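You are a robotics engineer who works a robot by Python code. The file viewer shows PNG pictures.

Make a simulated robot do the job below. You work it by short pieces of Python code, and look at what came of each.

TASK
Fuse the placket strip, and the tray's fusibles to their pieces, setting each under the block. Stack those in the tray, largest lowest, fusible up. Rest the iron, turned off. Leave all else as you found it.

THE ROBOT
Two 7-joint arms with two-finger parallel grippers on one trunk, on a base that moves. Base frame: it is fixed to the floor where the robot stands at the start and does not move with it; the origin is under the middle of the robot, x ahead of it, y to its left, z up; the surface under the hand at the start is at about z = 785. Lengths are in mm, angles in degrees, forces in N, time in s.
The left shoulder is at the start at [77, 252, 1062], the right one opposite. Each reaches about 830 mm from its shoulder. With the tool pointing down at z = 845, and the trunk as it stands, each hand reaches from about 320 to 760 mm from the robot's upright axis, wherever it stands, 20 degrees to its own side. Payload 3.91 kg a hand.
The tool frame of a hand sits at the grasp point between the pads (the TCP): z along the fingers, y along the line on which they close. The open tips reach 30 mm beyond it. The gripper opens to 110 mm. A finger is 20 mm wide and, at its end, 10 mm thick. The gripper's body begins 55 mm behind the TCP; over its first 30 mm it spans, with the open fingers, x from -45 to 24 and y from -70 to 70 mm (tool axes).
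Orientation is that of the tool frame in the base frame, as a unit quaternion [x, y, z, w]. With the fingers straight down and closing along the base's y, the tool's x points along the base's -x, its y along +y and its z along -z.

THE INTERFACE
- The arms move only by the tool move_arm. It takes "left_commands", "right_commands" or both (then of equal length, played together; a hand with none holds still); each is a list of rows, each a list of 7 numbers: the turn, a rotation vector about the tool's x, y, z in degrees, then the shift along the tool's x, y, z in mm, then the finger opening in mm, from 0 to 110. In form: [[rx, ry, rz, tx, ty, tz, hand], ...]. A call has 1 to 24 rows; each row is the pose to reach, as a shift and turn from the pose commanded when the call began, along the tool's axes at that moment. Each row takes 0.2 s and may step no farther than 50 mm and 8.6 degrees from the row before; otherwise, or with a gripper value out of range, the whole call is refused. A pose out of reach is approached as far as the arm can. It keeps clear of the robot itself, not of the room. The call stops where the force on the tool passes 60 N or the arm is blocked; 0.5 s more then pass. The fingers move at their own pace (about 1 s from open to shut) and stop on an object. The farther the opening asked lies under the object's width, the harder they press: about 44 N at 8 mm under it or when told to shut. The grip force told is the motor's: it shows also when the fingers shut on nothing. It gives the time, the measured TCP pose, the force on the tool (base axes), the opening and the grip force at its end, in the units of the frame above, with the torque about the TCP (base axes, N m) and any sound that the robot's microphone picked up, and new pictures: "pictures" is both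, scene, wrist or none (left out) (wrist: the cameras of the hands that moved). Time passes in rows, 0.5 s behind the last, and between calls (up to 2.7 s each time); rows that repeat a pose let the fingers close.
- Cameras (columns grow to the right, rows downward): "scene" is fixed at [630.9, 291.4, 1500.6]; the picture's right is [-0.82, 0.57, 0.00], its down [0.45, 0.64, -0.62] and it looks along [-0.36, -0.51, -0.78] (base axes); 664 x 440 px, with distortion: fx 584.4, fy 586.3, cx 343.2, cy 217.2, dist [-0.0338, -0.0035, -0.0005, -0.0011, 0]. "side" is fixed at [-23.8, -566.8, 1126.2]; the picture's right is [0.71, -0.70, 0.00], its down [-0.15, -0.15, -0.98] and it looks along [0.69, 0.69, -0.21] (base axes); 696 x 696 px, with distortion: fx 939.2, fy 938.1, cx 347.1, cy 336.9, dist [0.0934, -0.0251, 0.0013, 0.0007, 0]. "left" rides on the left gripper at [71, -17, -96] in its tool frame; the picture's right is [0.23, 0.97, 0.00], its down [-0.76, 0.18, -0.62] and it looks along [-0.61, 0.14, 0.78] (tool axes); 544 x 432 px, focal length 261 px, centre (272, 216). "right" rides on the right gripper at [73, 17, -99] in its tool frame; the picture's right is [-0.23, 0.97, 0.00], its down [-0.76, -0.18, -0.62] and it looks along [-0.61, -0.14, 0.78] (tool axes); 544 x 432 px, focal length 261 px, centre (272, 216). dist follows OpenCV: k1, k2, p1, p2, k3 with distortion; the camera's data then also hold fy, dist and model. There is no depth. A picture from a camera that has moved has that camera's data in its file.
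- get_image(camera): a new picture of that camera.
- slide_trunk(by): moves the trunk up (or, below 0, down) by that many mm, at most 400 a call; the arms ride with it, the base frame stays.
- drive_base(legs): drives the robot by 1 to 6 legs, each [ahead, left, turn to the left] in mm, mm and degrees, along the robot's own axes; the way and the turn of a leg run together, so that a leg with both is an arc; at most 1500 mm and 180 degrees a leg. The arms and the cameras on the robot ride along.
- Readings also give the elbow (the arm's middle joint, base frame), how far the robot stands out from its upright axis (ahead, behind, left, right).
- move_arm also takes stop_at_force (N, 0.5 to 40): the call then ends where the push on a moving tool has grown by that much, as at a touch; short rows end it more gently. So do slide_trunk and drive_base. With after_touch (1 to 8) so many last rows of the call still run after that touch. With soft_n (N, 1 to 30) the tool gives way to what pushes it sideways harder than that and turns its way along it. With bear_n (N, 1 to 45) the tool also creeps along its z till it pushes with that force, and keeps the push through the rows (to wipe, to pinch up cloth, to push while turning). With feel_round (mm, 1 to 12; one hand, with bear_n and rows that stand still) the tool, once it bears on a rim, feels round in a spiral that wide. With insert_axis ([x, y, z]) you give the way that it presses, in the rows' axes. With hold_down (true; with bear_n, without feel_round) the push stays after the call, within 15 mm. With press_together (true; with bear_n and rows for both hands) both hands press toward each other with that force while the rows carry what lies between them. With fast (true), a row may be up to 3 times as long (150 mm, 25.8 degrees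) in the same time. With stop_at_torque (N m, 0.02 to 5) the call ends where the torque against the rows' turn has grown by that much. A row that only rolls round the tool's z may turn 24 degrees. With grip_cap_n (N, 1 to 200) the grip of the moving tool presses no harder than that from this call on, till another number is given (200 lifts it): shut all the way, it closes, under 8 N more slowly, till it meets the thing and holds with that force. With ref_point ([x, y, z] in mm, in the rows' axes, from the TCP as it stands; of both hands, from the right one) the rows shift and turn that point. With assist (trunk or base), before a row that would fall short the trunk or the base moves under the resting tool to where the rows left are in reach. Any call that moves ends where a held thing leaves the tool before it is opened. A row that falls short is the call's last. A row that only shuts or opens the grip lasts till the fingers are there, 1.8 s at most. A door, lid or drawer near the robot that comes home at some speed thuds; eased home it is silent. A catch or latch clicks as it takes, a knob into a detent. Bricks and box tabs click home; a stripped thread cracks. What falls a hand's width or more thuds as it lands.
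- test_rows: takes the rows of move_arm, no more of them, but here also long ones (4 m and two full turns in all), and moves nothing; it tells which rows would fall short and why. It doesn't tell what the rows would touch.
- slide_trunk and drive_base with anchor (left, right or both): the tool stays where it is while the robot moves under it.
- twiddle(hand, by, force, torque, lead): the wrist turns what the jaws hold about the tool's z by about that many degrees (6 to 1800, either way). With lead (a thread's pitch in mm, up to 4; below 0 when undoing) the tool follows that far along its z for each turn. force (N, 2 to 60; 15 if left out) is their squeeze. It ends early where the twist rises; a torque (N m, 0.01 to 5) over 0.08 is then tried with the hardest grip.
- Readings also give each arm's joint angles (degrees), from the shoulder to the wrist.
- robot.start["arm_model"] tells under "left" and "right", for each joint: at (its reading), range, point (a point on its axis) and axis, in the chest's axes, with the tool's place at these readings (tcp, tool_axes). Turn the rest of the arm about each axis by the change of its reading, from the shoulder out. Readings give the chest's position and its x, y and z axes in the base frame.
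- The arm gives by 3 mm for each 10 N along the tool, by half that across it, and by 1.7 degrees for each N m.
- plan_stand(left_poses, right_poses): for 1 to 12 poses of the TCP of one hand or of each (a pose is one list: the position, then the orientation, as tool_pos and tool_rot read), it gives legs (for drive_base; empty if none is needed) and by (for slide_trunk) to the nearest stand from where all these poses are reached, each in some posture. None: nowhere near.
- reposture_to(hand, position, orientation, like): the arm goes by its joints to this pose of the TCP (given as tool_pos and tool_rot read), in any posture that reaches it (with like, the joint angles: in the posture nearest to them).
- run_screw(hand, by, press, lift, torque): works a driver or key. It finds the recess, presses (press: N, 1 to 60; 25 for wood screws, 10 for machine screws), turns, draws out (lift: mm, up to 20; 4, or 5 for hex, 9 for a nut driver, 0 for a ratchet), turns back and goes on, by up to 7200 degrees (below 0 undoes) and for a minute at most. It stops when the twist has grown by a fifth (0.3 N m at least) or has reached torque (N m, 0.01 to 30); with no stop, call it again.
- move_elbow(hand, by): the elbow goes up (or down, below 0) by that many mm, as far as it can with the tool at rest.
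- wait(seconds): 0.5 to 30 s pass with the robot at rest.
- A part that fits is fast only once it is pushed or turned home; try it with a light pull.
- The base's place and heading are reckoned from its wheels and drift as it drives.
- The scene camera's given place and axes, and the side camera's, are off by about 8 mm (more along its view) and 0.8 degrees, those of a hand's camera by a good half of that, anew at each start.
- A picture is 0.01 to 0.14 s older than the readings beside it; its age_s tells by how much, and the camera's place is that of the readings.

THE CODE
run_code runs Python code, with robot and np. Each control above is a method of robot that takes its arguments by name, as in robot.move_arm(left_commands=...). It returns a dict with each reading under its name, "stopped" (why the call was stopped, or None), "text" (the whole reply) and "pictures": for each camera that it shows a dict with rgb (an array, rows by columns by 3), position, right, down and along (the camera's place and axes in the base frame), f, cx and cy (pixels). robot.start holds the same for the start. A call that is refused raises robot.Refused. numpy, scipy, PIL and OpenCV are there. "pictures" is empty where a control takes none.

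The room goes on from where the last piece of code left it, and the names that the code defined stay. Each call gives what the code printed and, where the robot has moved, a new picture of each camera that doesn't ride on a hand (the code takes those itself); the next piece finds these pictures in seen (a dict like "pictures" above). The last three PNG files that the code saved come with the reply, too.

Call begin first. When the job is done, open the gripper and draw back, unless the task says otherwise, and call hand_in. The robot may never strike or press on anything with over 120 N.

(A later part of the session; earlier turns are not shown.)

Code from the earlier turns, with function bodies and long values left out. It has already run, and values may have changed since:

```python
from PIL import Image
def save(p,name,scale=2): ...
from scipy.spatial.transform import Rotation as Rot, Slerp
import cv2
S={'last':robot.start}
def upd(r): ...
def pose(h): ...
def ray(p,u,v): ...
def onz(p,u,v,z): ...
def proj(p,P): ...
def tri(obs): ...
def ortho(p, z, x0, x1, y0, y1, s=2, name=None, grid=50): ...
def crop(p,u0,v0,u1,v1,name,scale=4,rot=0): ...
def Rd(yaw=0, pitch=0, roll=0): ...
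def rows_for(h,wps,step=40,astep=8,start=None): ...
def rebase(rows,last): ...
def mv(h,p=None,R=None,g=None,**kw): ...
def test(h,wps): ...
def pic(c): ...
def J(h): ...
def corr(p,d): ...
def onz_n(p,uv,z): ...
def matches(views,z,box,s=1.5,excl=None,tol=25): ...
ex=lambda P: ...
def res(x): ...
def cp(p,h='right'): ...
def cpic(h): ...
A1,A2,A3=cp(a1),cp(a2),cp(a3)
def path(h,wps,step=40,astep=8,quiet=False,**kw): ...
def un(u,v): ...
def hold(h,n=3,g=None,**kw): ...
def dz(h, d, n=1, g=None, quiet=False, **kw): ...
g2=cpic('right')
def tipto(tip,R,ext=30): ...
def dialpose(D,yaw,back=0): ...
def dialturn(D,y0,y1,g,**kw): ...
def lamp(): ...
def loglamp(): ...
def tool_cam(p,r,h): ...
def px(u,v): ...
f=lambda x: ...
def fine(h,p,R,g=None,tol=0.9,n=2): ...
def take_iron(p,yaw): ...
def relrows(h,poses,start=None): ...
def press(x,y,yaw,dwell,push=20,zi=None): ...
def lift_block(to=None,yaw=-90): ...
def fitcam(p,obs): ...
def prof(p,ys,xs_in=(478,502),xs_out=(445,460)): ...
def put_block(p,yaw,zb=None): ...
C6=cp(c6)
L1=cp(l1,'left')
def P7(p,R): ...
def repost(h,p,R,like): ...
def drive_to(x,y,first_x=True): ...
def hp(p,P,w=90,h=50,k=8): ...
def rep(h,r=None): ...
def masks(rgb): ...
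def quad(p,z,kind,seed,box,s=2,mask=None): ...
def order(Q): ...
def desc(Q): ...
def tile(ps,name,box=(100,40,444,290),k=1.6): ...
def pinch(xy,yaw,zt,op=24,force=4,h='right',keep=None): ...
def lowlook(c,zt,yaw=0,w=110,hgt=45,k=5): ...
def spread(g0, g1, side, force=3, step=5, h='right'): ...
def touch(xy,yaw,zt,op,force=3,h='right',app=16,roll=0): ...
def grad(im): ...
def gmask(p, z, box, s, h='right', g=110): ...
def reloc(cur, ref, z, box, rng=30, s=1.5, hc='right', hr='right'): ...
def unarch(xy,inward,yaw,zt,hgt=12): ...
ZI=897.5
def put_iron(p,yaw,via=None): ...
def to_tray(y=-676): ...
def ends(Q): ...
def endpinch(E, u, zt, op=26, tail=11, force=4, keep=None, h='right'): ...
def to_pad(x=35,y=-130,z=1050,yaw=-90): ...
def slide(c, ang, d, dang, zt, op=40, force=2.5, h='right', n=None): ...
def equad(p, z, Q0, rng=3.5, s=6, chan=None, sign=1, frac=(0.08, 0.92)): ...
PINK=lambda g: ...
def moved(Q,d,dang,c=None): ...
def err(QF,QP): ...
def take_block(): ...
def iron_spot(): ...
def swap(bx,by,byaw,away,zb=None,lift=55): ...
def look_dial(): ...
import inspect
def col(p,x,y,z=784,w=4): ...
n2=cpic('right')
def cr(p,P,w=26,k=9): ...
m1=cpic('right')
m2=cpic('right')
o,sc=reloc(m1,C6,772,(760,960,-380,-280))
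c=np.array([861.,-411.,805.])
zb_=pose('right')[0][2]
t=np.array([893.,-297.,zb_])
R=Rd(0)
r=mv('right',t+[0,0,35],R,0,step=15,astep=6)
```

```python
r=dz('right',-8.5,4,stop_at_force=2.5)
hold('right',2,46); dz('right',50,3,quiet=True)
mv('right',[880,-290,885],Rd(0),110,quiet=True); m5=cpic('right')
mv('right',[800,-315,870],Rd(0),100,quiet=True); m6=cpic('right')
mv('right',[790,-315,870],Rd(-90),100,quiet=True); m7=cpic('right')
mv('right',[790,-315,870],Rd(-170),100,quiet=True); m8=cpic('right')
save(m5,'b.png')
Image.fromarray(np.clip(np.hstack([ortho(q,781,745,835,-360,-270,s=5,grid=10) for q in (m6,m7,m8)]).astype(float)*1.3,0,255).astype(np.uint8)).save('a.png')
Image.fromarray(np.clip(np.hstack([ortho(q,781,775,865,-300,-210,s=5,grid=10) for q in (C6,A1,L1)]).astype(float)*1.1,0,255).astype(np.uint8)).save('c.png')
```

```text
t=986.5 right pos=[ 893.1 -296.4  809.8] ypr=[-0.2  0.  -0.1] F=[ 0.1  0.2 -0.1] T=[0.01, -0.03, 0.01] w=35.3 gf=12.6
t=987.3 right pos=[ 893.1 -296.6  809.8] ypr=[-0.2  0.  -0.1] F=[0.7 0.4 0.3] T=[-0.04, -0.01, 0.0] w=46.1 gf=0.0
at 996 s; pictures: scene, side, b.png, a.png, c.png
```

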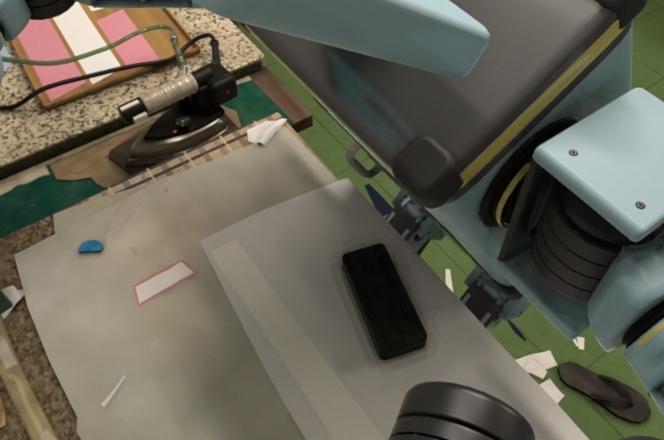

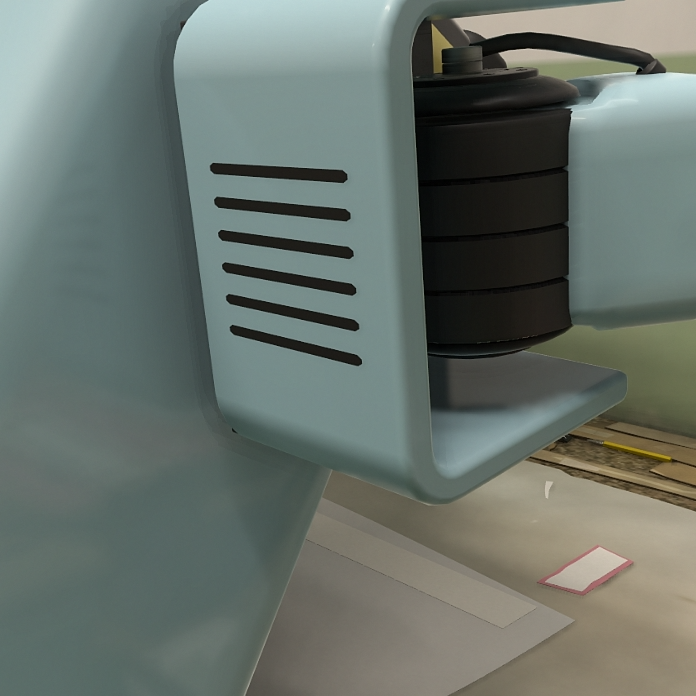

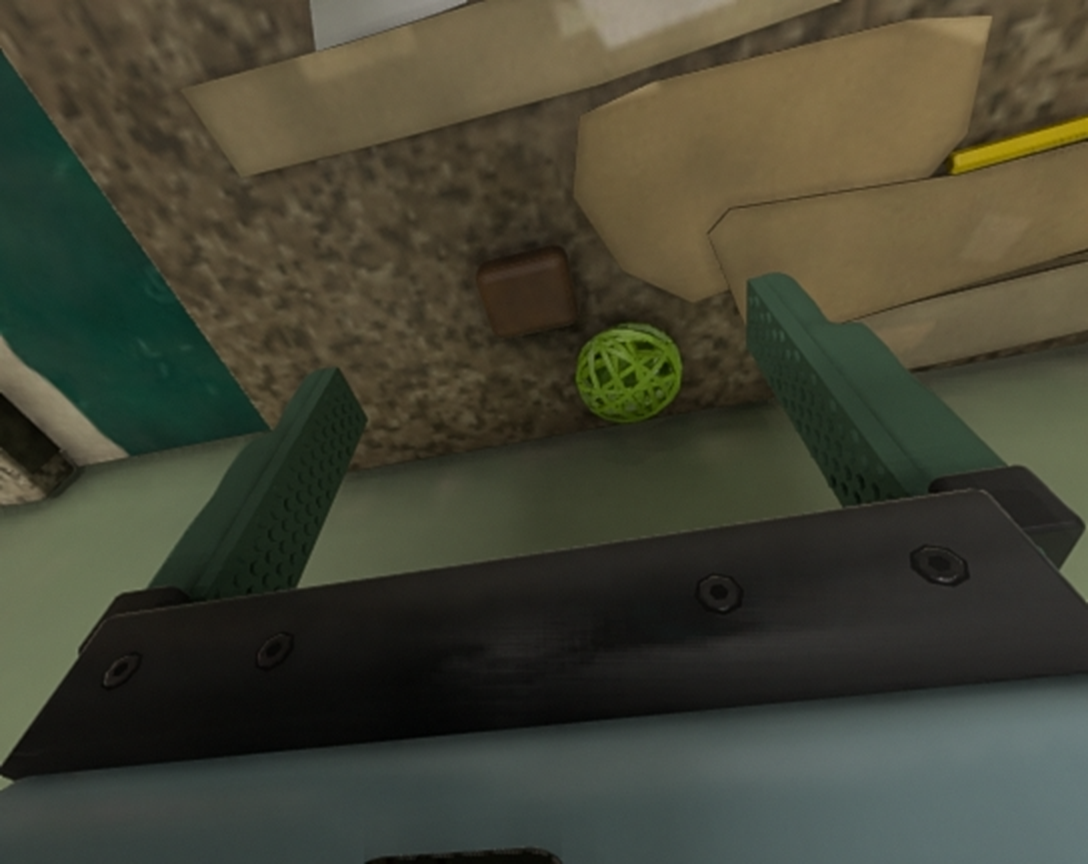

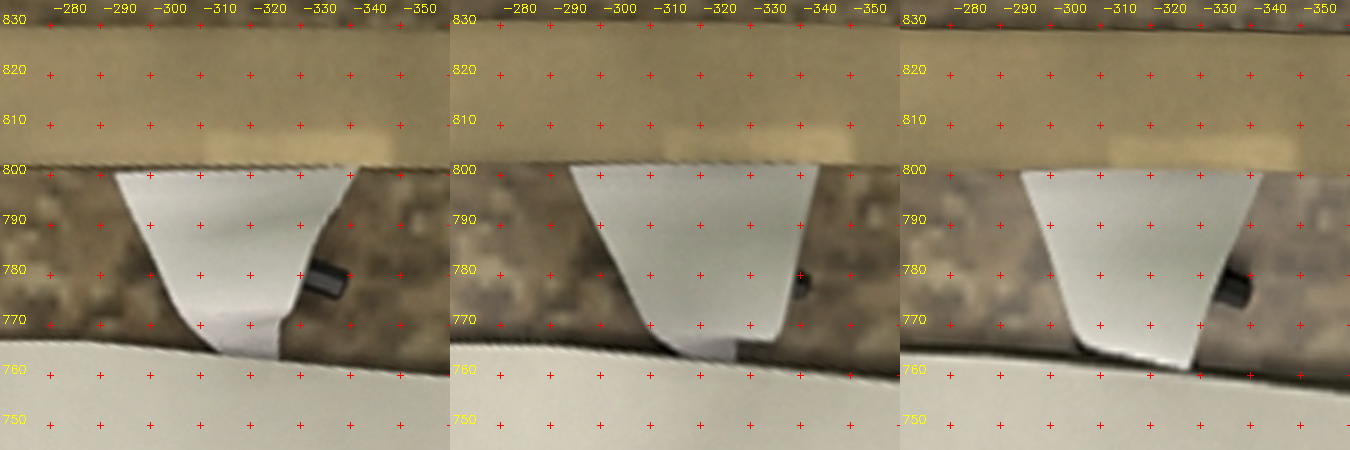

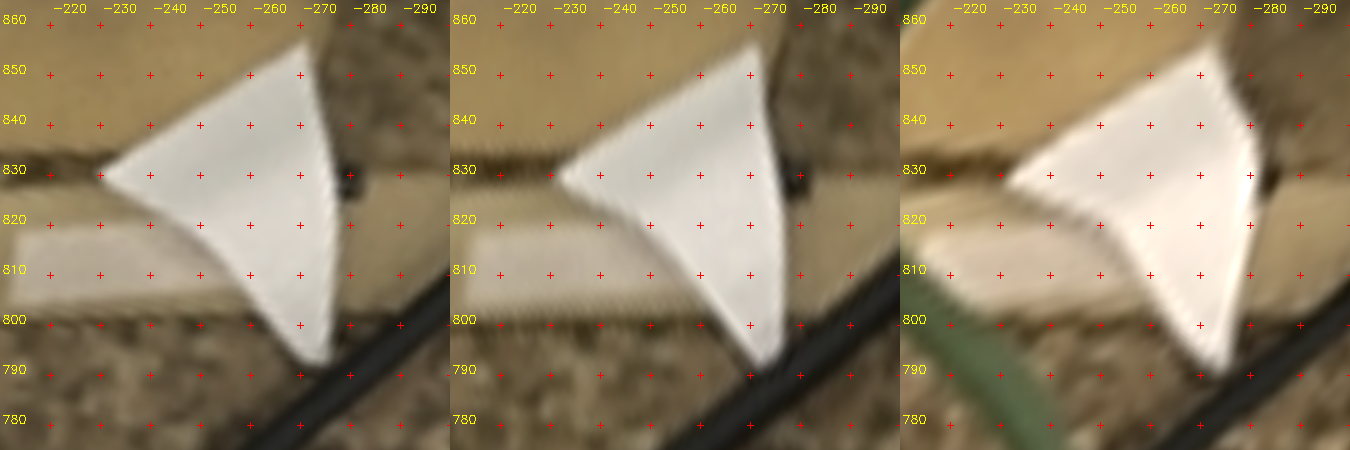

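```python
mv('right',[700,-320,1000],Rd(-130),60,quiet=True,grip_cap_n=200); mv('right',[660,-330,1020],Rd(-90),60,quiet=True)
drive_to(10,-10,first_x=True)
mv('right',[520,-270,950],Rd(-90),60,quiet=True); q=cpic('right')
OFF,sc=reloc(q,g2,782,(440,560,-290,-180)); print(OFF,sc)
c=iron_spot(); mv('right',[c[0]+40,c[1]+40,1040],Rd(-130),100,quiet=True); mv('right',[c[0]-20,c[1]+17,1040],Rd(-176.5),110,quiet=True); q2=cpic('right'); J('right')
ortho(q2,737,c[0]-110,c[0]+150,c[1]-90,c[1]+90,s=3.5,name='a.png',grid=20); print(c)
mv('left',[430,120,1040],Rd(-90),100,quiet=True); q3=cpic('left')
s0=pic('scene')
Image.fromarray(np.vstack([ortho(q3,783,420,570,-280,260,s=2.2,grid=20)])).save('b.png')
```

```text
base [12.8, -12.3, -0.7] None
[4. 2.] 0.5187289118766785
right [145.3, 85.4, -92.4, 109.4, -80.5, 110.9, 21.6] elbow [135.8, -592.1, 1118.3] chest [69.5, -14.2, 1105.2] base [12.7, -12.1, -0.7]
[ 425.7 -518.4  847.5]
at 1008 s; pictures: scene, side, a.png, b.png
```

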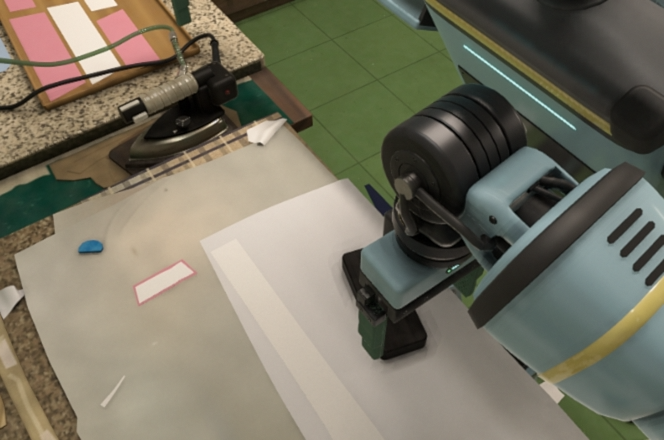

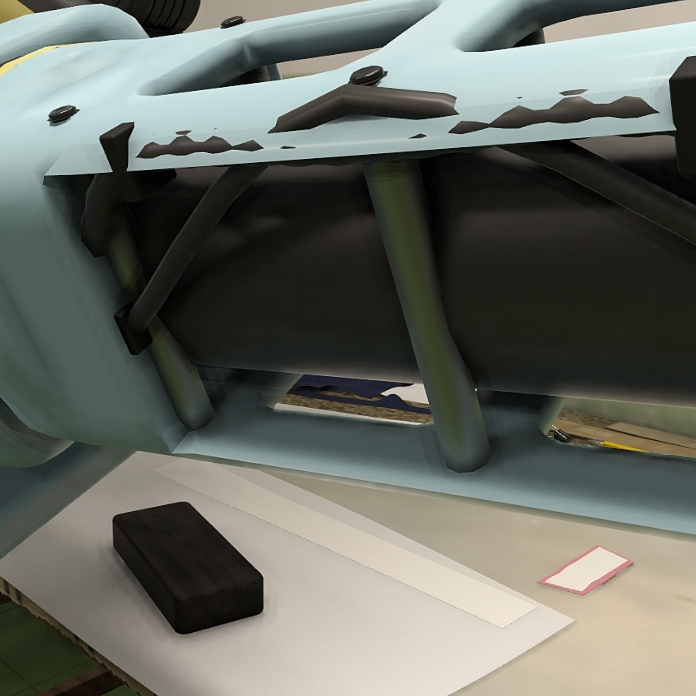

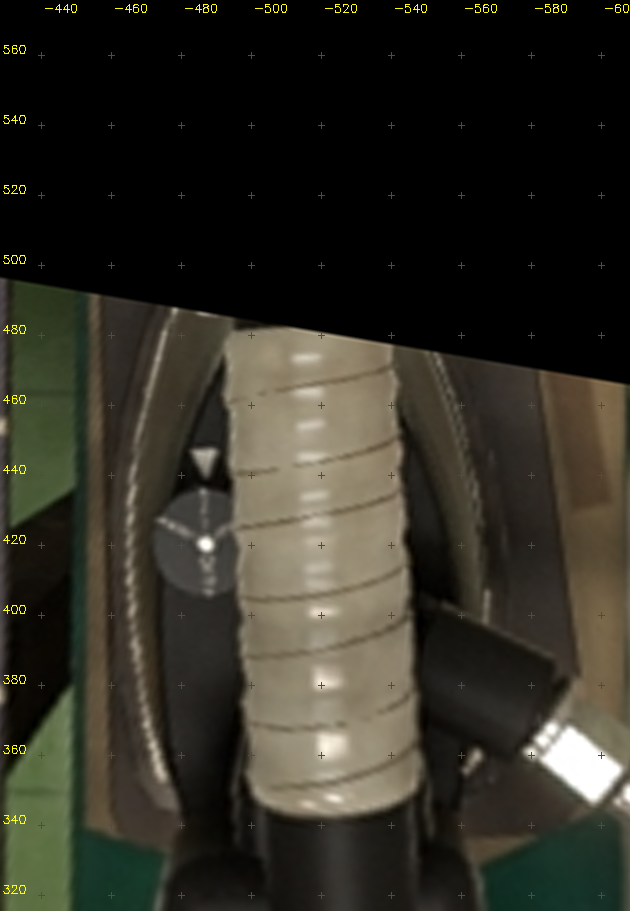

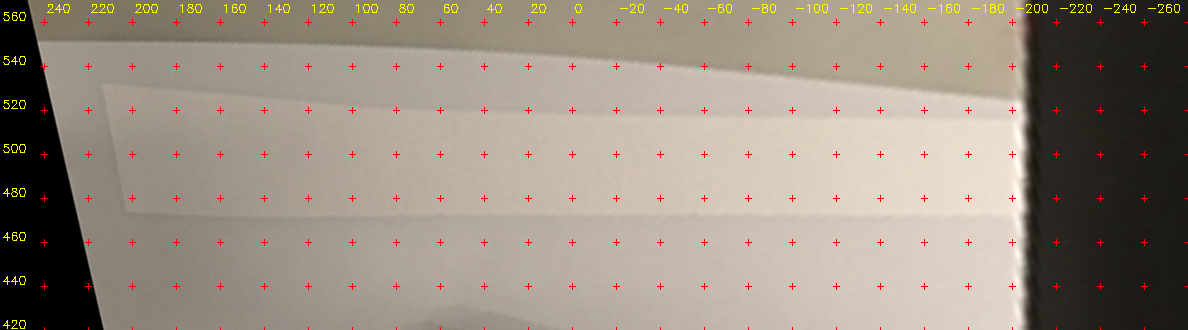

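```python
YS=[170,80,-10,-100,-190]; XS=[500,496,495,494,494]
BY=[155,80,-10,-100,-172]; BX=[501,497.5,495,494,494]
IY=-155
mv('left',[420,230,1010],Rd(-90),100,quiet=True)
mv('right',list(iron_spot()[:2])+[960],Rd(-176.5),58,quiet=True); J('right')
w=[(list(iron_spot()[:2])+[1120],Rd(-176.5)),([480,-250,1120],Rd(-165)),([511,175,1100],Rd(IY))]
test('right',w+[([511,175,890],Rd(IY))])
for x,y in zip(XS,YS):
    test('right',[([x+11,y+5,1060],Rd(IY)),([x+11,y+5,888],Rd(IY)),([x+11,y+5-285,1060],Rd(IY))])
for x,y in zip(BX,BY):
    test('left',[([x,y+275,870],Rd(-90)),([x,y,815],Rd(-90))])
```

```text
right [135.5, 86.3, -96.6, 106.9, -86.6, 98.1, 17.0] elbow [130.9, -597.7, 1105.4] chest [69.9, -14.2, 1104.7] base [12.8, -12.1, -0.7]
right hand would fall short: row 1, 3, 4 (row 1: joint 1, 6 at its end (1 is at the shoulder); short by 10.0 mm and 0.0 degrees; no clear posture reaches the last pose from here; it does with the base 71.0 mm ahead and 71.0 to the left; it does with the tool turned by [14.0, -5.0, 0.0] degrees about the base axes; with assist the robot looks for a place from which the rows are in reach)
right hand would fall short: row 1, 2, 3 (row 1: the arm would meet the robot's body; short by 75.0 mm and 2.0 degrees; another posture of the arm reaches the last pose; with assist the robot looks for a place from which the rows are in reach)
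every row is in reach
every row is in reach
every row is in reach
every row is in reach
every row is in reach
every row is in reach
every row is in reach
every row is in reach
every row is in reach
at 1010 s; pictures: scene, side
```

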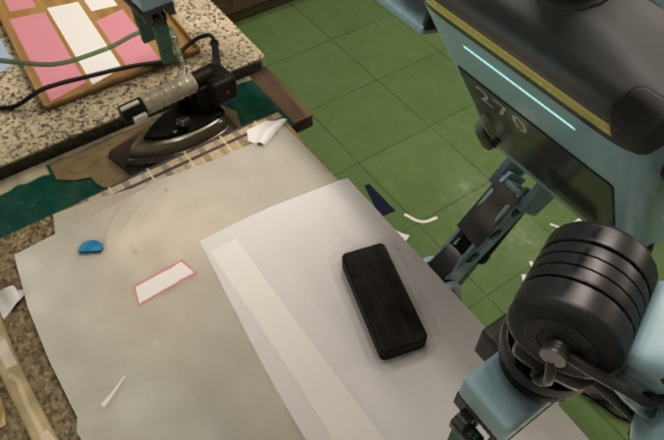

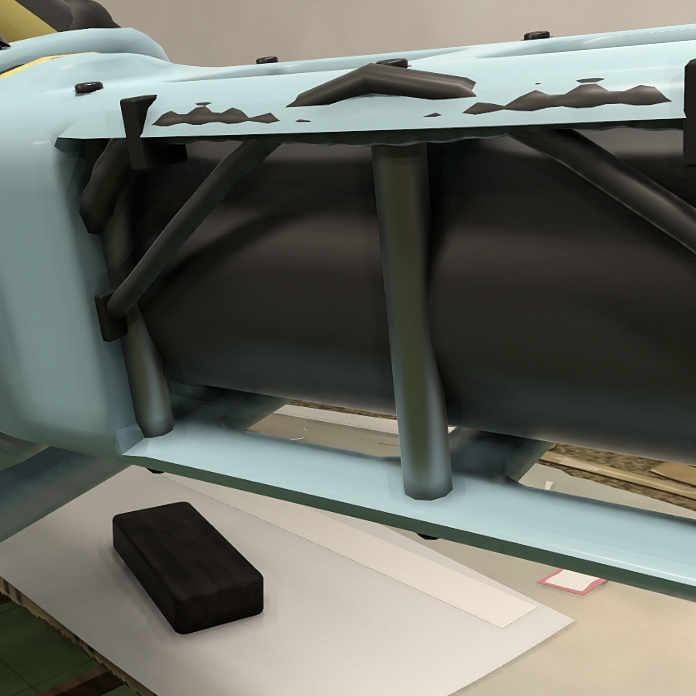

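```python
ok=take_block(); print(ok,S.get('zb'))
mv('left',[450,250,900],Rd(-95),quiet=True); mv('left',[501,435,870],Rd(-90)); J('left')
test('right',[(list(iron_spot()[:2])+[1080],Rd(-176.5)),([500,-250,1090],Rd(-165)),([511,175,1080],Rd(IY)),([511,175,888],Rd(IY)),([511,-110,1060],Rd(IY))])
print(loglamp())
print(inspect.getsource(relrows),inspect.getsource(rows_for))
```

```text
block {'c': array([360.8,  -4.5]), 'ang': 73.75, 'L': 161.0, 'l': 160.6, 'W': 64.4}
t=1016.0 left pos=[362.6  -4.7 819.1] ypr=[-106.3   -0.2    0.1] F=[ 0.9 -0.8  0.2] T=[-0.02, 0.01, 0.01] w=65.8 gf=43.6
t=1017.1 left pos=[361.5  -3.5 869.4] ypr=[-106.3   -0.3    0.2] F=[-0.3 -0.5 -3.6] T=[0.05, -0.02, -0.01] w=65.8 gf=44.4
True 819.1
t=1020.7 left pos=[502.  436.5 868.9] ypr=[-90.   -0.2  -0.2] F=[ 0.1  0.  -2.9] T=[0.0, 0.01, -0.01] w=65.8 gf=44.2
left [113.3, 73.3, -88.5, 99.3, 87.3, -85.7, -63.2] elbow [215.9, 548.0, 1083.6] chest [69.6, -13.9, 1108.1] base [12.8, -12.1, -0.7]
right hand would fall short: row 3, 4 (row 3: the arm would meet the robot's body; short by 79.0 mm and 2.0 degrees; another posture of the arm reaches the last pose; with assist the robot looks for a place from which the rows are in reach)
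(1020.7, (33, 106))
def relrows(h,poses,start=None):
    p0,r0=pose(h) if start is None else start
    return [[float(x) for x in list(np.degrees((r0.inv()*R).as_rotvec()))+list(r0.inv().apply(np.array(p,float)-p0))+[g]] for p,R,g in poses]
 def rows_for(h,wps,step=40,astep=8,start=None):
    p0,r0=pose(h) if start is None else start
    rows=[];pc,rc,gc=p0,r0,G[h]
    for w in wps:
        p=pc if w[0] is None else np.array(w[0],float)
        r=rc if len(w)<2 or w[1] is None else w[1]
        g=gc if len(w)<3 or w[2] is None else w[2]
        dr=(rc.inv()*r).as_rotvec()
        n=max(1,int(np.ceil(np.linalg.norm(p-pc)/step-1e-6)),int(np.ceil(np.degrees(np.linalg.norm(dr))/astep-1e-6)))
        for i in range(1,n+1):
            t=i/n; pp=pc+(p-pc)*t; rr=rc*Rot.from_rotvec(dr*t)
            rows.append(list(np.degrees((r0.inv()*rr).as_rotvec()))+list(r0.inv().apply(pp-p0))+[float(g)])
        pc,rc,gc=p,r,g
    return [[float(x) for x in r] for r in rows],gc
at 1021 s; pictures: scene, side
```

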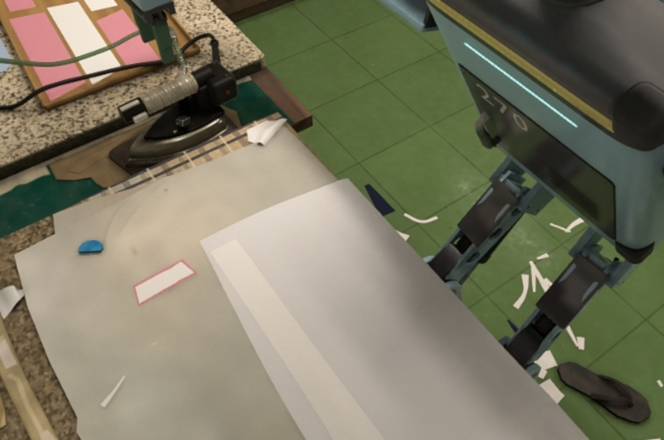

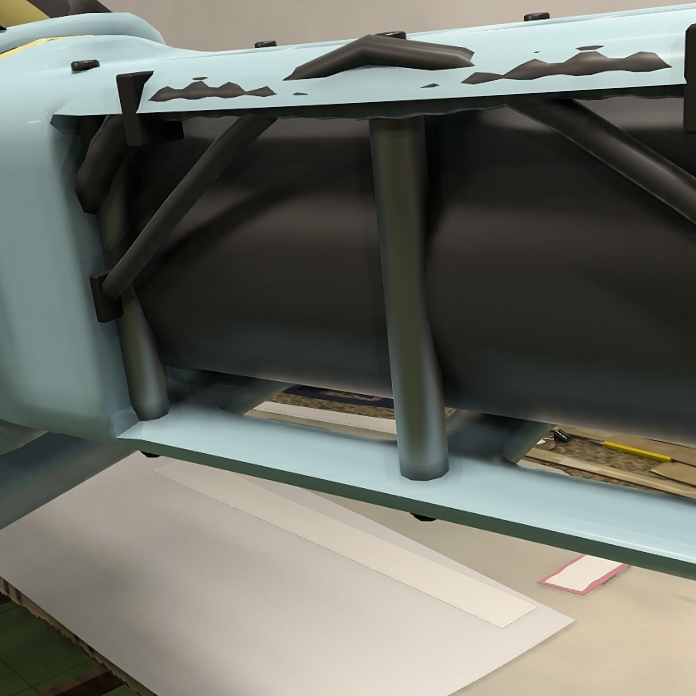

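```python
a=[(list(iron_spot()[:2])+[1080],Rd(-176.5)),([500,-250,1090],Rd(-165)),([511,60,1080],Rd(IY))]
for z in (1040,1000,960,920):
    print(z); test('right',a+[([511,175,z],Rd(IY)),([511,175,888],Rd(IY)),([511,175,950],Rd(IY)),([511,-110,1060],Rd(IY))])
for y in (110,130,150):
    print(y); test('right',a+[([511,y,950],Rd(IY)),([511,y,888],Rd(IY))])
```

```text
1040
right hand would fall short: row 4, 5, 6, 7 (row 4: the arm would meet the robot's body; short by 82.0 mm and 0.0 degrees; another posture of the arm reaches the last pose; with assist the robot looks for a place from which the rows are in reach)
1000
right hand would fall short: row 4, 5, 6, 7 (row 4: the arm would meet the robot's body; short by 90.0 mm and 0.0 degrees; another posture of the arm reaches the last pose; with assist the robot looks for a place from which the rows are in reach)
960
right hand would fall short: row 4, 5, 6, 7 (row 4: the arm would meet the robot's body; short by 99.0 mm and 0.0 degrees; another posture of the arm reaches the last pose; with assist the robot looks for a place from which the rows are in reach)
920
right hand would fall short: row 4, 5, 6, 7 (row 4: the arm would meet the robot's body; short by 108.0 mm and 0.0 degrees; another posture of the arm reaches the last pose; with assist the robot looks for a place from which the rows are in reach)
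110
every row is in reach
130
right hand would fall short: row 4 (row 4: the arm would meet the robot's body; short by 23.0 mm and 0.0 degrees; another posture of the arm reaches the last pose; with assist the robot looks for a place from which the rows are in reach)
150
right hand would fall short: row 4, 5 (row 4: the arm would meet the robot's body; short by 66.0 mm and 0.0 degrees; no clear posture reaches the last pose from here; it does with the base 100.0 mm ahead and 0.0 to the left; it does with the tool turned by [14.0, 6.0, 0.0] degrees about the base axes; with assist the robot looks for a place from which the rows are in reach)
at 1021 s; pictures: scene, side
```

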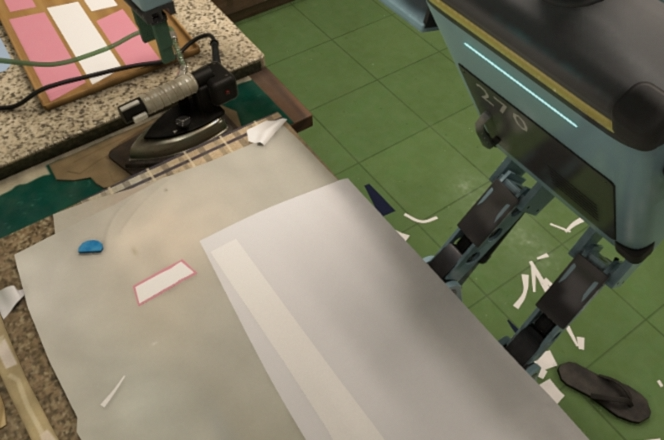

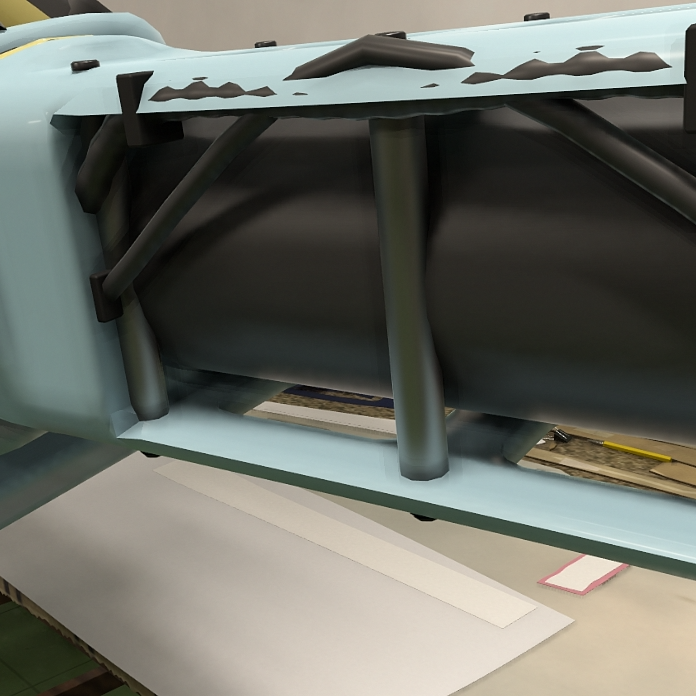

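```python
Rp=[P7([511,175,888],Rd(IY)),P7([511,175,1040],Rd(IY)),P7([505,-185,888],Rd(IY)),P7([505,-460,1040],Rd(IY)),P7(iron_spot(),Rd(-176.5))]
Lp=[P7([501,435,870],Rd(-90)),P7([494,-172,815],Rd(-90))]
print(robot.plan_stand(left_poses=Lp,right_poses=Rp)['text'])
print(robot.plan_stand(right_poses=Rp)['text'])
for y in (-200,-230,-260,-290):
    print(y); test('left',[([494,y+275,870],Rd(-90)),([494,y,835],Rd(-90)),([494,y,815],Rd(-90))])
for x in (431,461,561):
    for y in (130,150,175):
        print(x,y,end=' '); test('right',a+[([x,y,950],Rd(IY)),([x,y,888],Rd(IY))])
```

```text
legs: [[150.0, -75.0, 0.0], [0.0, 0.0, 15.0]]
by: 100.0
legs: [[75.0, 75.0, 0.0]]
by: 0.0
-200
left hand would fall short: row 2, 3 (row 2: the arm would meet the robot's body; short by 22.0 mm and 0.0 degrees; no clear posture reaches the last pose from here; it does with the base 100.0 mm ahead and 0.0 to the left; it does with the tool turned by [-11.0, -11.0, 0.0] degrees about the base axes; with assist the robot looks for a place from which the rows are in reach)
-230
left hand would fall short: row 2, 3 (row 2: the arm would meet the robot's body; short by 52.0 mm and 0.0 degrees; no clear posture reaches the last pose from here; it does with the base 0.0 mm ahead and -100.0 to the left; it does with the tool turned by [-21.0, -21.0, 0.0] degrees about the base axes; with assist the robot looks for a place from which the rows are in reach)
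-260
left hand would fall short: row 2, 3 (row 2: the arm would meet the robot's body; short by 82.0 mm and 0.0 degrees; no clear posture reaches the last pose from here; it does with the base 0.0 mm ahead and -100.0 to the left; it does with the tool turned by [-21.0, -21.0, 0.0] degrees about the base axes; with assist the robot looks for a place from which the rows are in reach)
-290
left hand would fall short: row 2, 3 (row 2: the arm would meet the robot's body; short by 113.0 mm and 0.0 degrees; no clear posture reaches the last pose from here; it does with the base 0.0 mm ahead and -200.0 to the left; with assist the robot looks for a place from which the rows are in reach)
431 130 every row is in reach
431 150 right hand would fall short: row 4 (row 4: the arm would meet the robot's body; short by 22.0 mm and 0.0 degrees; another posture of the arm reaches the last pose; with assist the robot looks for a place from which the rows are in reach)
431 175 right hand would fall short: row 4, 5 (row 4: the arm would meet the robot's body; short by 81.0 mm and 0.0 degrees; no clear posture reaches the last pose from here; it does with the base 71.0 mm ahead and 71.0 to the left; it does with the tool turned by [14.0, 6.0, 0.0] degrees about the base axes; with assist the robot looks for a place from which the rows are in reach)
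461 130 every row is in reach
461 150 right hand would fall short: row 4 (row 4: the arm would meet the robot's body; short by 31.0 mm and 0.0 degrees; another posture of the arm reaches the last pose; with assist the robot looks for a place from which the rows are in reach)
461 175 right hand would fall short: row 4, 5 (row 4: the arm would meet the robot's body; short by 89.0 mm and 0.0 degrees; no clear posture reaches the last pose from here; it does with the base 71.0 mm ahead and 71.0 to the left; it does with the tool turned by [14.0, 6.0, 0.0] degrees about the base axes; with assist the robot looks for a place from which the rows are in reach)
561 130 right hand would fall short: row 4, 5 (row 4: the arm would meet the robot's body; short by 65.0 mm and 0.0 degrees; no clear posture reaches the last pose from here; it does with the base 100.0 mm ahead and 0.0 to the left; it does with the tool turned by [14.0, -5.0, 0.0] degrees about the base axes; with assist the robot looks for a place from which the rows are in reach)
561 150 right hand would fall short: row 4, 5 (row 4: the arm would meet the robot's body; short by 92.0 mm and 0.0 degrees; no clear posture reaches the last pose from here; it does with the base 100.0 mm ahead and 0.0 to the left; it does with the tool turned by [14.0, -5.0, 0.0] degrees about the base axes; with assist the robot looks for a place from which the rows are in reach)
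561 175 right hand would fall short: row 4, 5 (row 4: the arm would meet the robot's body; short by 120.0 mm and 0.0 degrees; no clear posture reaches the last pose from here; it does with the base 71.0 mm ahead and 71.0 to the left; it does with the tool turned by [28.0, -10.0, 0.0] degrees about the base axes; with assist the robot looks for a place from which the rows are in reach)
at 1021 s; pictures: scene, side
```

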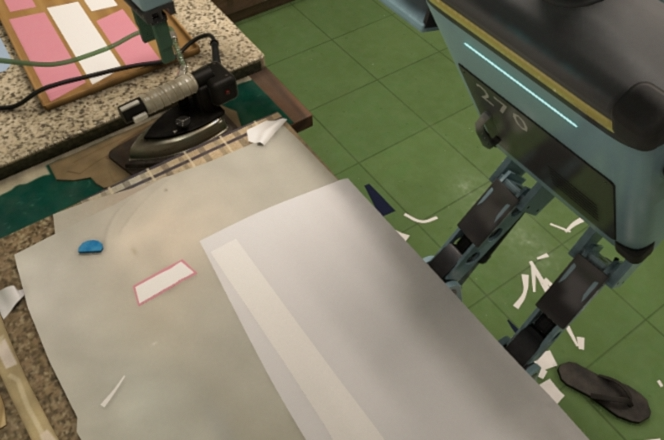

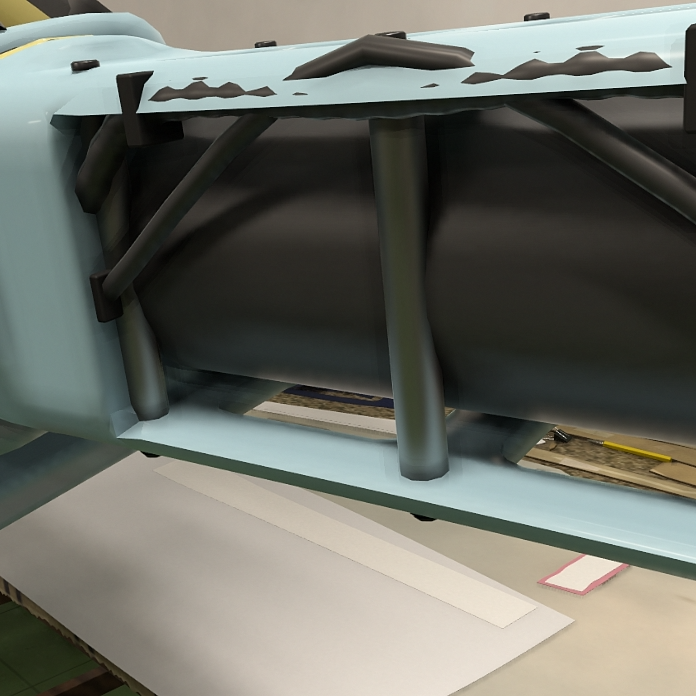

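```python
mv('right',[500,-350,1010],Rd(-130),58,quiet=True)
mv('left',[480,330,960],Rd(-90),quiet=True)
r=upd(robot.drive_base(legs=[[0,0,11.5]])); print(r['robot x, y, heading'],r['stopped'])
mv('right',[520,-270,950],Rd(-90),60,quiet=True); q=cpic('right')
OFF,sc=reloc(q,g2,782,(440,560,-290,-180)); print(OFF,sc)
mv('left',[501,435,870],Rd(-90),quiet=True)
mv('right',[440,60,980],Rd(-20),100,quiet=True); q4=cpic('right'); J('right')
ortho(q4,783,420,570,-120,260,s=3,grid=20,name='b.png')
mv('right',[480,-250,1000],Rd(-100),58,quiet=True); mv('right',list(iron_spot()[:2])+[960],Rd(-176.5),58); J('right')
a=[(iron_spot(),Rd(-176.5)),(list(iron_spot()[:2])+[1080],Rd(-176.5)),([500,-250,1090],Rd(-165)),([511,60,1080],Rd(IY))]
test('right',a+[([511,175,1050],Rd(IY)),([511,175,888],Rd(IY)),([511,175,950],Rd(IY)),([511,-110,1060],Rd(IY))])
test('left',[([495,265,870],Rd(-90)),([495,-10,815],Rd(-90))])
```

```text
[19.0, -14.4, 11.0] None
[4.7 3.3] 0.517585813999176
right [129.5, 16.2, -88.3, 104.8, -80.3, 92.1, -59.9] elbow [462.4, -245.4, 1156.6] chest [68.5, -2.4, 1109.2] base [19.0, -14.4, 11.0]
t=1035.0 right pos=[ 425.2 -517.1  958. ] ypr=[-176.4   -0.2    0. ] F=[ 0.  -0.6 -0.4] T=[-0.02, 0.01, 0.02] w=57.4 gf=0.0
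right [127.2, 107.3, -86.5, 113.8, -87.8, 100.3, 14.2] elbow [126.3, -580.3, 1091.5] chest [68.2, -2.7, 1109.1] base [19.0, -14.3, 11.0]
right hand would fall short: row 4, 5, 6, 7, 8 (row 4: joint 2 at its end (1 is at the shoulder); short by 117.0 mm and 4.0 degrees; another posture of the arm reaches the last pose; with assist the robot looks for a place from which the rows are in reach)
every row is in reach
at 1035 s; pictures: scene, side, b.png
```

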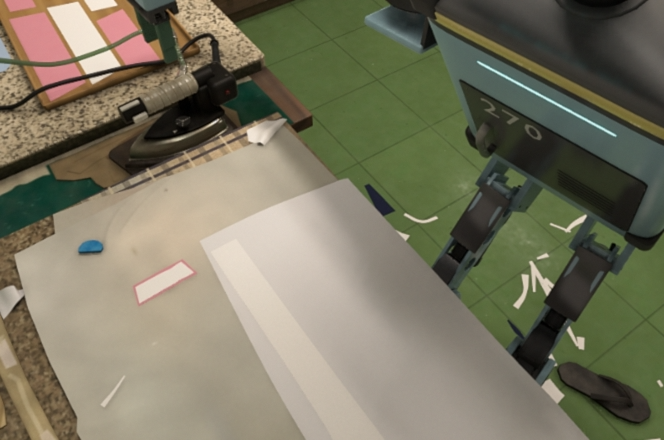

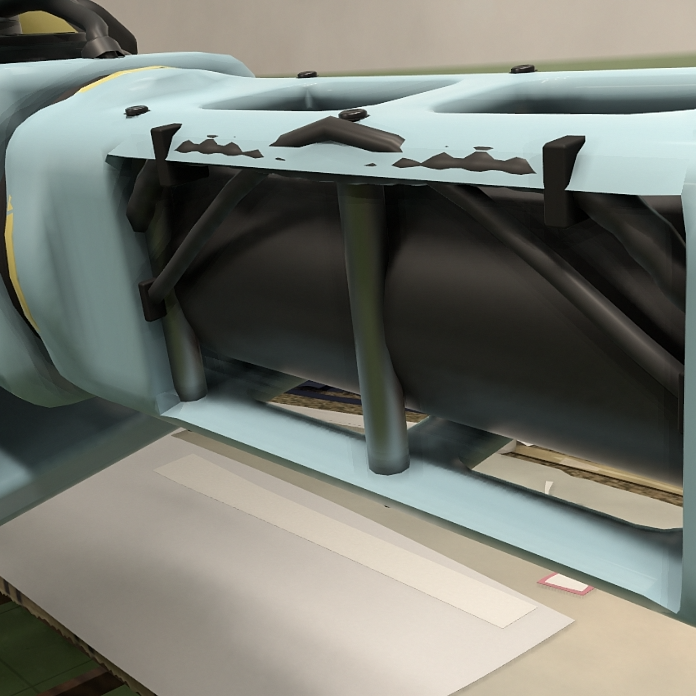

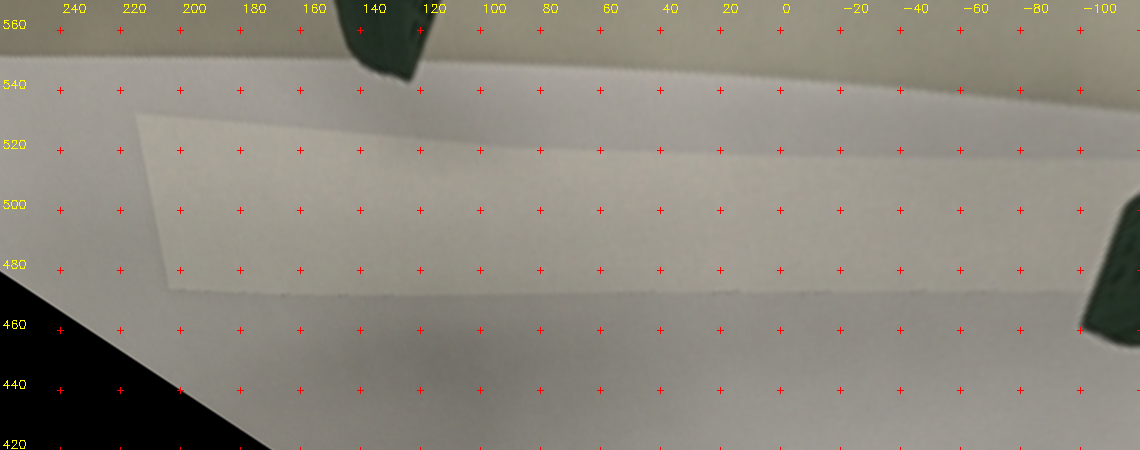

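```python
def trial(ws): test('right',ws)
c=iron_spot()
for z,xm in ((1050,560),(1020,560),(1020,620),(1000,520)):
    print(z,xm,end=' ')
    trial([(c,Rd(-176.5)),([c[0],c[1],z-20],Rd(-176.5)),([xm,-400,z],Rd(-170)),([xm,-150,z],Rd(-160)),([511,175,z],Rd(IY)),([511,175,888],Rd(IY)),([511,175,950],Rd(IY)),([511,-110,1040],Rd(IY)),([507,85,1000],Rd(IY)),([507,85,888],Rd(IY)),([507,-200,1040],Rd(IY))])
```

```text
1050 560 every row is in reach
1020 560 every row is in reach
1020 620 every row is in reach
1000 520 every row is in reach
at 1035 s; pictures: scene, side
```

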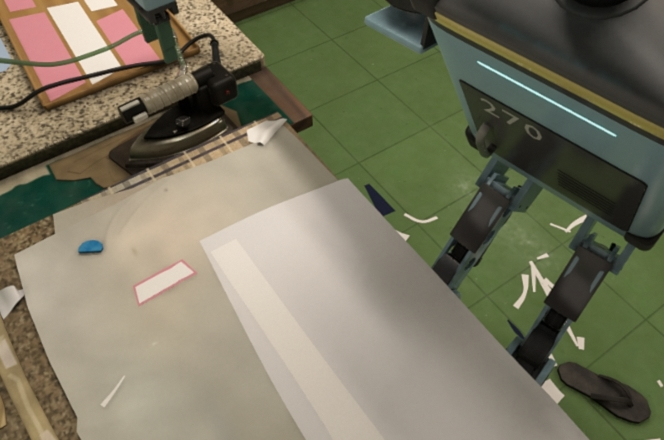

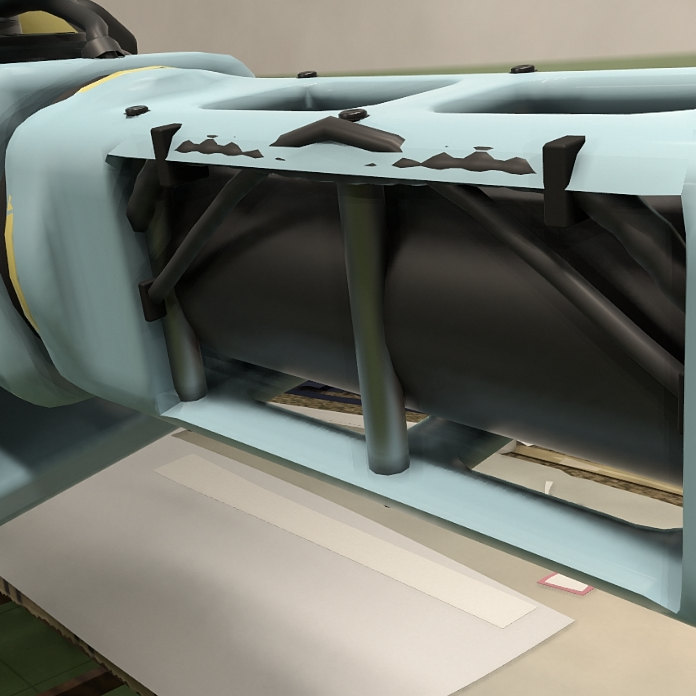

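```python
print(loglamp())
ok=take_iron(iron_spot(),-176.5); print(ok)
if ok:
    c=iron_spot()
    r=path('right',[([c[0],c[1],1030],Rd(-176.5)),([560,-400,1050],Rd(-170)),([560,-150,1050],Rd(-160))],step=25,astep=5); J('right')
    sA=pic('scene'); save(sA,'a.png',1.5)
    if not r['bad']:
        r=path('right',[([530,60,1050],Rd(IY))],step=20,astep=5); J('right')
    save(cpic('left'),'b.png')
```

```text
(1035.0, (33, 108))
t=1039.7 right pos=[ 425.8 -517.8  848. ] ypr=[-176.7   -0.1    0.1] F=[-0.6 -0.4  1. ] T=[-0.01, 0.0, 0.0] w=57.4 gf=0.0
t=1040.7 right pos=[ 425.8 -517.7  847.9] ypr=[-176.7   -0.1    0.2] F=[-0.4 -0.9  0.4] T=[0.0, 0.04, -0.02] w=31.3 gf=44.2
t=1043.6 right pos=[ 427.9 -516.7  947.4] ypr=[-176.1   -0.2    0. ] F=[  1.7   0.5 -21.5] T=[0.07, -0.21, 0.26] w=31.3 gf=43.6
True
t=1048.6 right pos=[ 563.7 -150.7 1049.1] ypr=[-160.3    0.2   -0.2] F=[ -0.4  -0.4 -21. ] T=[0.12, -0.08, 0.09] w=31.3 gf=44.1
right [132.0, 45.4, -81.8, 99.2, -78.5, 105.1, 47.5] elbow [420.6, -413.9, 1149.5] chest [70.2, -3.3, 1106.9] base [19.0, -14.4, 11.0]
t=1052.0 right pos=[ 528.1   58.7 1049.1] ypr=[-154.9    0.3    0.3] F=[  0.5  -0.8 -20.7] T=[0.07, -0.16, 0.25] w=31.3 gf=44.1
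right [132.8, 13.5, -82.9, 83.0, -78.7, 101.7, 57.3] elbow [457.4, -233.9, 1170.6] chest [70.1, -2.9, 1107.0] base [19.0, -14.4, 11.0]
at 1052 s; pictures: scene, side, a.png, b.png
```

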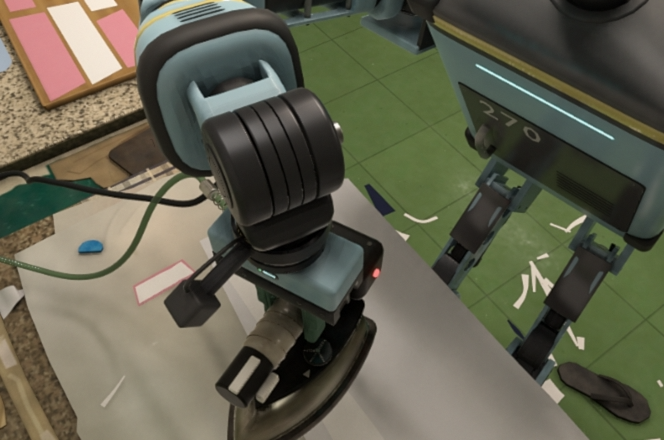

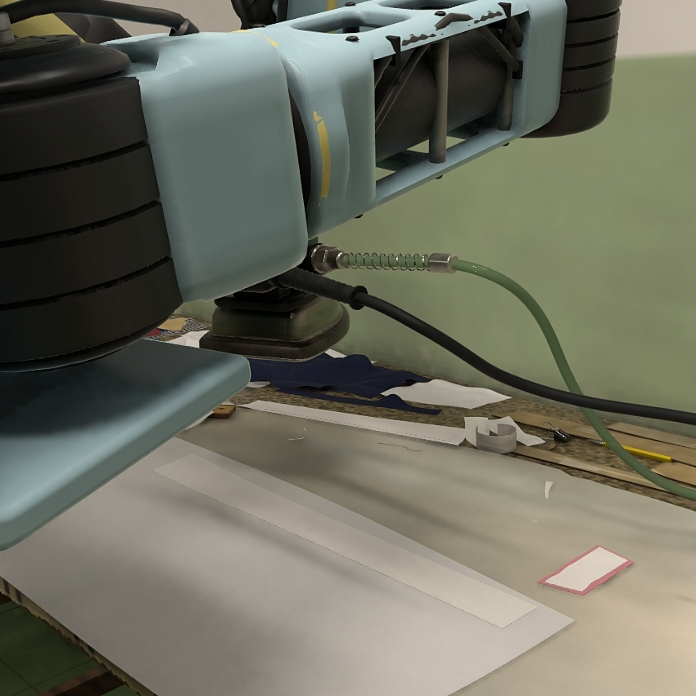

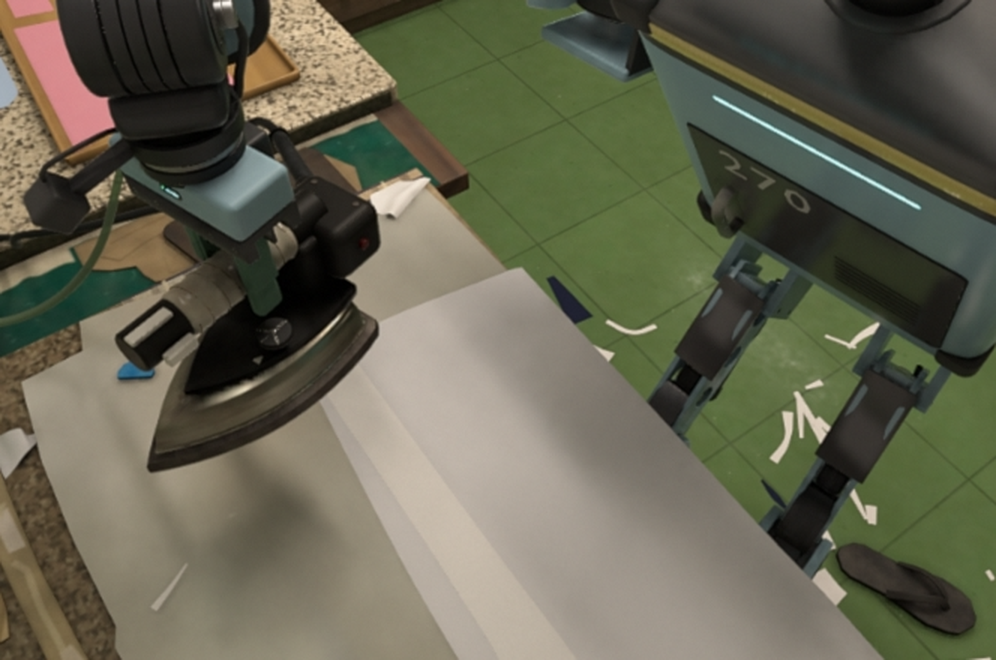

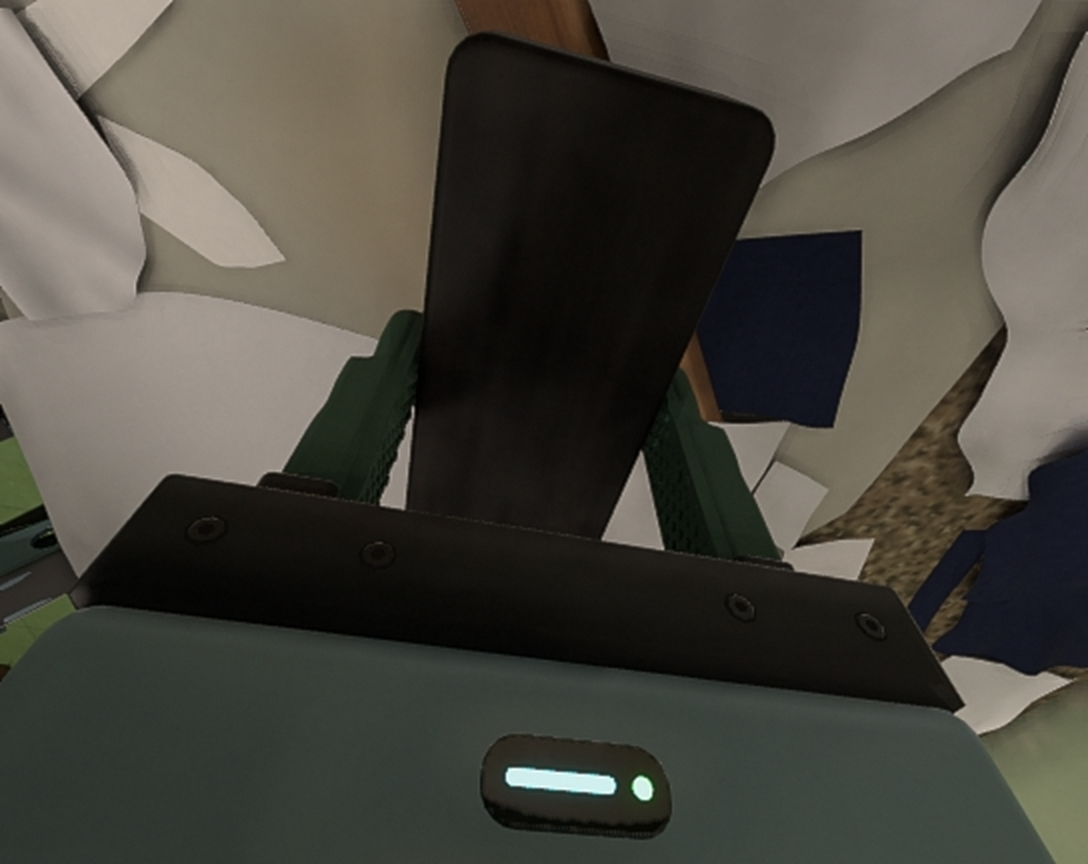

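```python
def swap2(bx,by,byaw,away,lift=150,zb=None,push=12,dwell=20):
    zb=S['zb'] if zb is None else zb
    pR,RR=pose('right'); pL,RL=pose('left'); rest=np.array(list(away)+[lift-55.])
    tgt=np.array([bx,by,zb+22]); Rb=Rd(byaw); dr=(RL.inv()*Rb).as_rotvec()
    n=int(np.ceil(max(np.linalg.norm(rest)/46,np.linalg.norm(tgt-pL)/46,np.degrees(np.linalg.norm(dr))/7.5)))
    Rr=[(pR+[0,0,20],RR,0),(pR+[0,0,55],RR,0)]+[(pR+[0,0,55]+rest*(i+1)/n,RR,0) for i in range(n)]
    Ll=[(pL,RL,0)]*2+[(pL+(tgt-pL)*(i+1)/n,RL*Rot.from_rotvec(dr*(i+1)/n),0) for i in range(n)]
    for zz in (18,7,1,-2,-4): Ll.append((np.array([bx,by,zb+zz]),Rb,0)); Rr.append(Rr[-1])
    t0=S['last']['time_s']
    try: r=upd(robot.move_arm(left_commands=relrows('left',Ll),right_commands=relrows('right',Rr)))
    except robot.Refused as e:
        print('refused',e); dz('right',60,3); return False
    print('iron off at',round(t0+0.4,1)); rep('left',r)
    if r['stopped'] or 'out of reach' in r['text']:
        if pose('right')[0][2]<ZI+20: dz('right',60,3)
        return False
    for i in range(3):
        f=r['left_wrist_force'][2]
        if f>push-3: break
        r=dz('left',-float(np.clip((push-f)*0.3,1,4)),1,quiet=True)
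    r=upd(robot.wait(seconds=dwell)); rep('left',r); return True
def section(i,dwell=14):
    x,y=XS[i]+11,YS[i]+5
    r=mv('right',[x,y,pose('right')[0][2]],Rd(IY),step=20,quiet=True)
    if r['bad']: return False
    r=mv('right',[x,y,ZI+40],Rd(IY),step=25,quiet=True)
    if r['bad']: return False
    tc=press(x,y,IY,dwell); print('contact',round(tc,1))
    S['pp']=pic('scene'); S['pq']=pic('side')
    return swap2(BX[i],BY[i],-90,[10,-285])
def lampany(p):
    t=p['rgb'].astype(int); m=(t[...,0]>215)&(t[...,0]-t[...,1]>105)&(t[...,0]-t[...,2]>105); return int(m.sum())
print(lampany(seen['scene']),lampany(sA))
for i in range(10):
    if lampany(pic('scene'))==0: break
    upd(robot.wait(seconds=2))
print(S['last']['time_s'])
ok=section(0); print(ok)
Image.fromarray(np.hstack([cv2.resize(S['pp']['rgb'],(1050,696)),S['pq']['rgb']])).save('a.png')
```

```text
8 0
1054.8
t=1061.9 right pos=[512.6 173.5 897.5] ypr=[-154.9   -0.7   -0.7] F=[ 3.2 -7.  16.8] T=[-0.13, 0.08, 0.76] w=31.6 gf=44.2
t=1074.1 right pos=[512.6 173.6 897.6] ypr=[-155.    -0.8   -0.6] F=[ 4.1 -6.1 14.9] T=[-0.14, 0.04, 0.77] w=31.6 gf=43.8
contact 1060.4
iron off at 1074.5
t=1077.7 left pos=[503.1 154.1 819.6] ypr=[-90.3  -0.2  -0.1] F=[-2.4  0.6 11.3] T=[0.1, 0.09, 0.02] w=65.8 gf=43.6
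t=1097.8 left pos=[503.1 154.1 819.6] ypr=[-90.3  -0.1  -0.1] F=[-2.4  1.3 10.3] T=[0.09, 0.06, 0.0] w=65.8 gf=44.3
True
at 1098 s; pictures: scene, side, a.png
```

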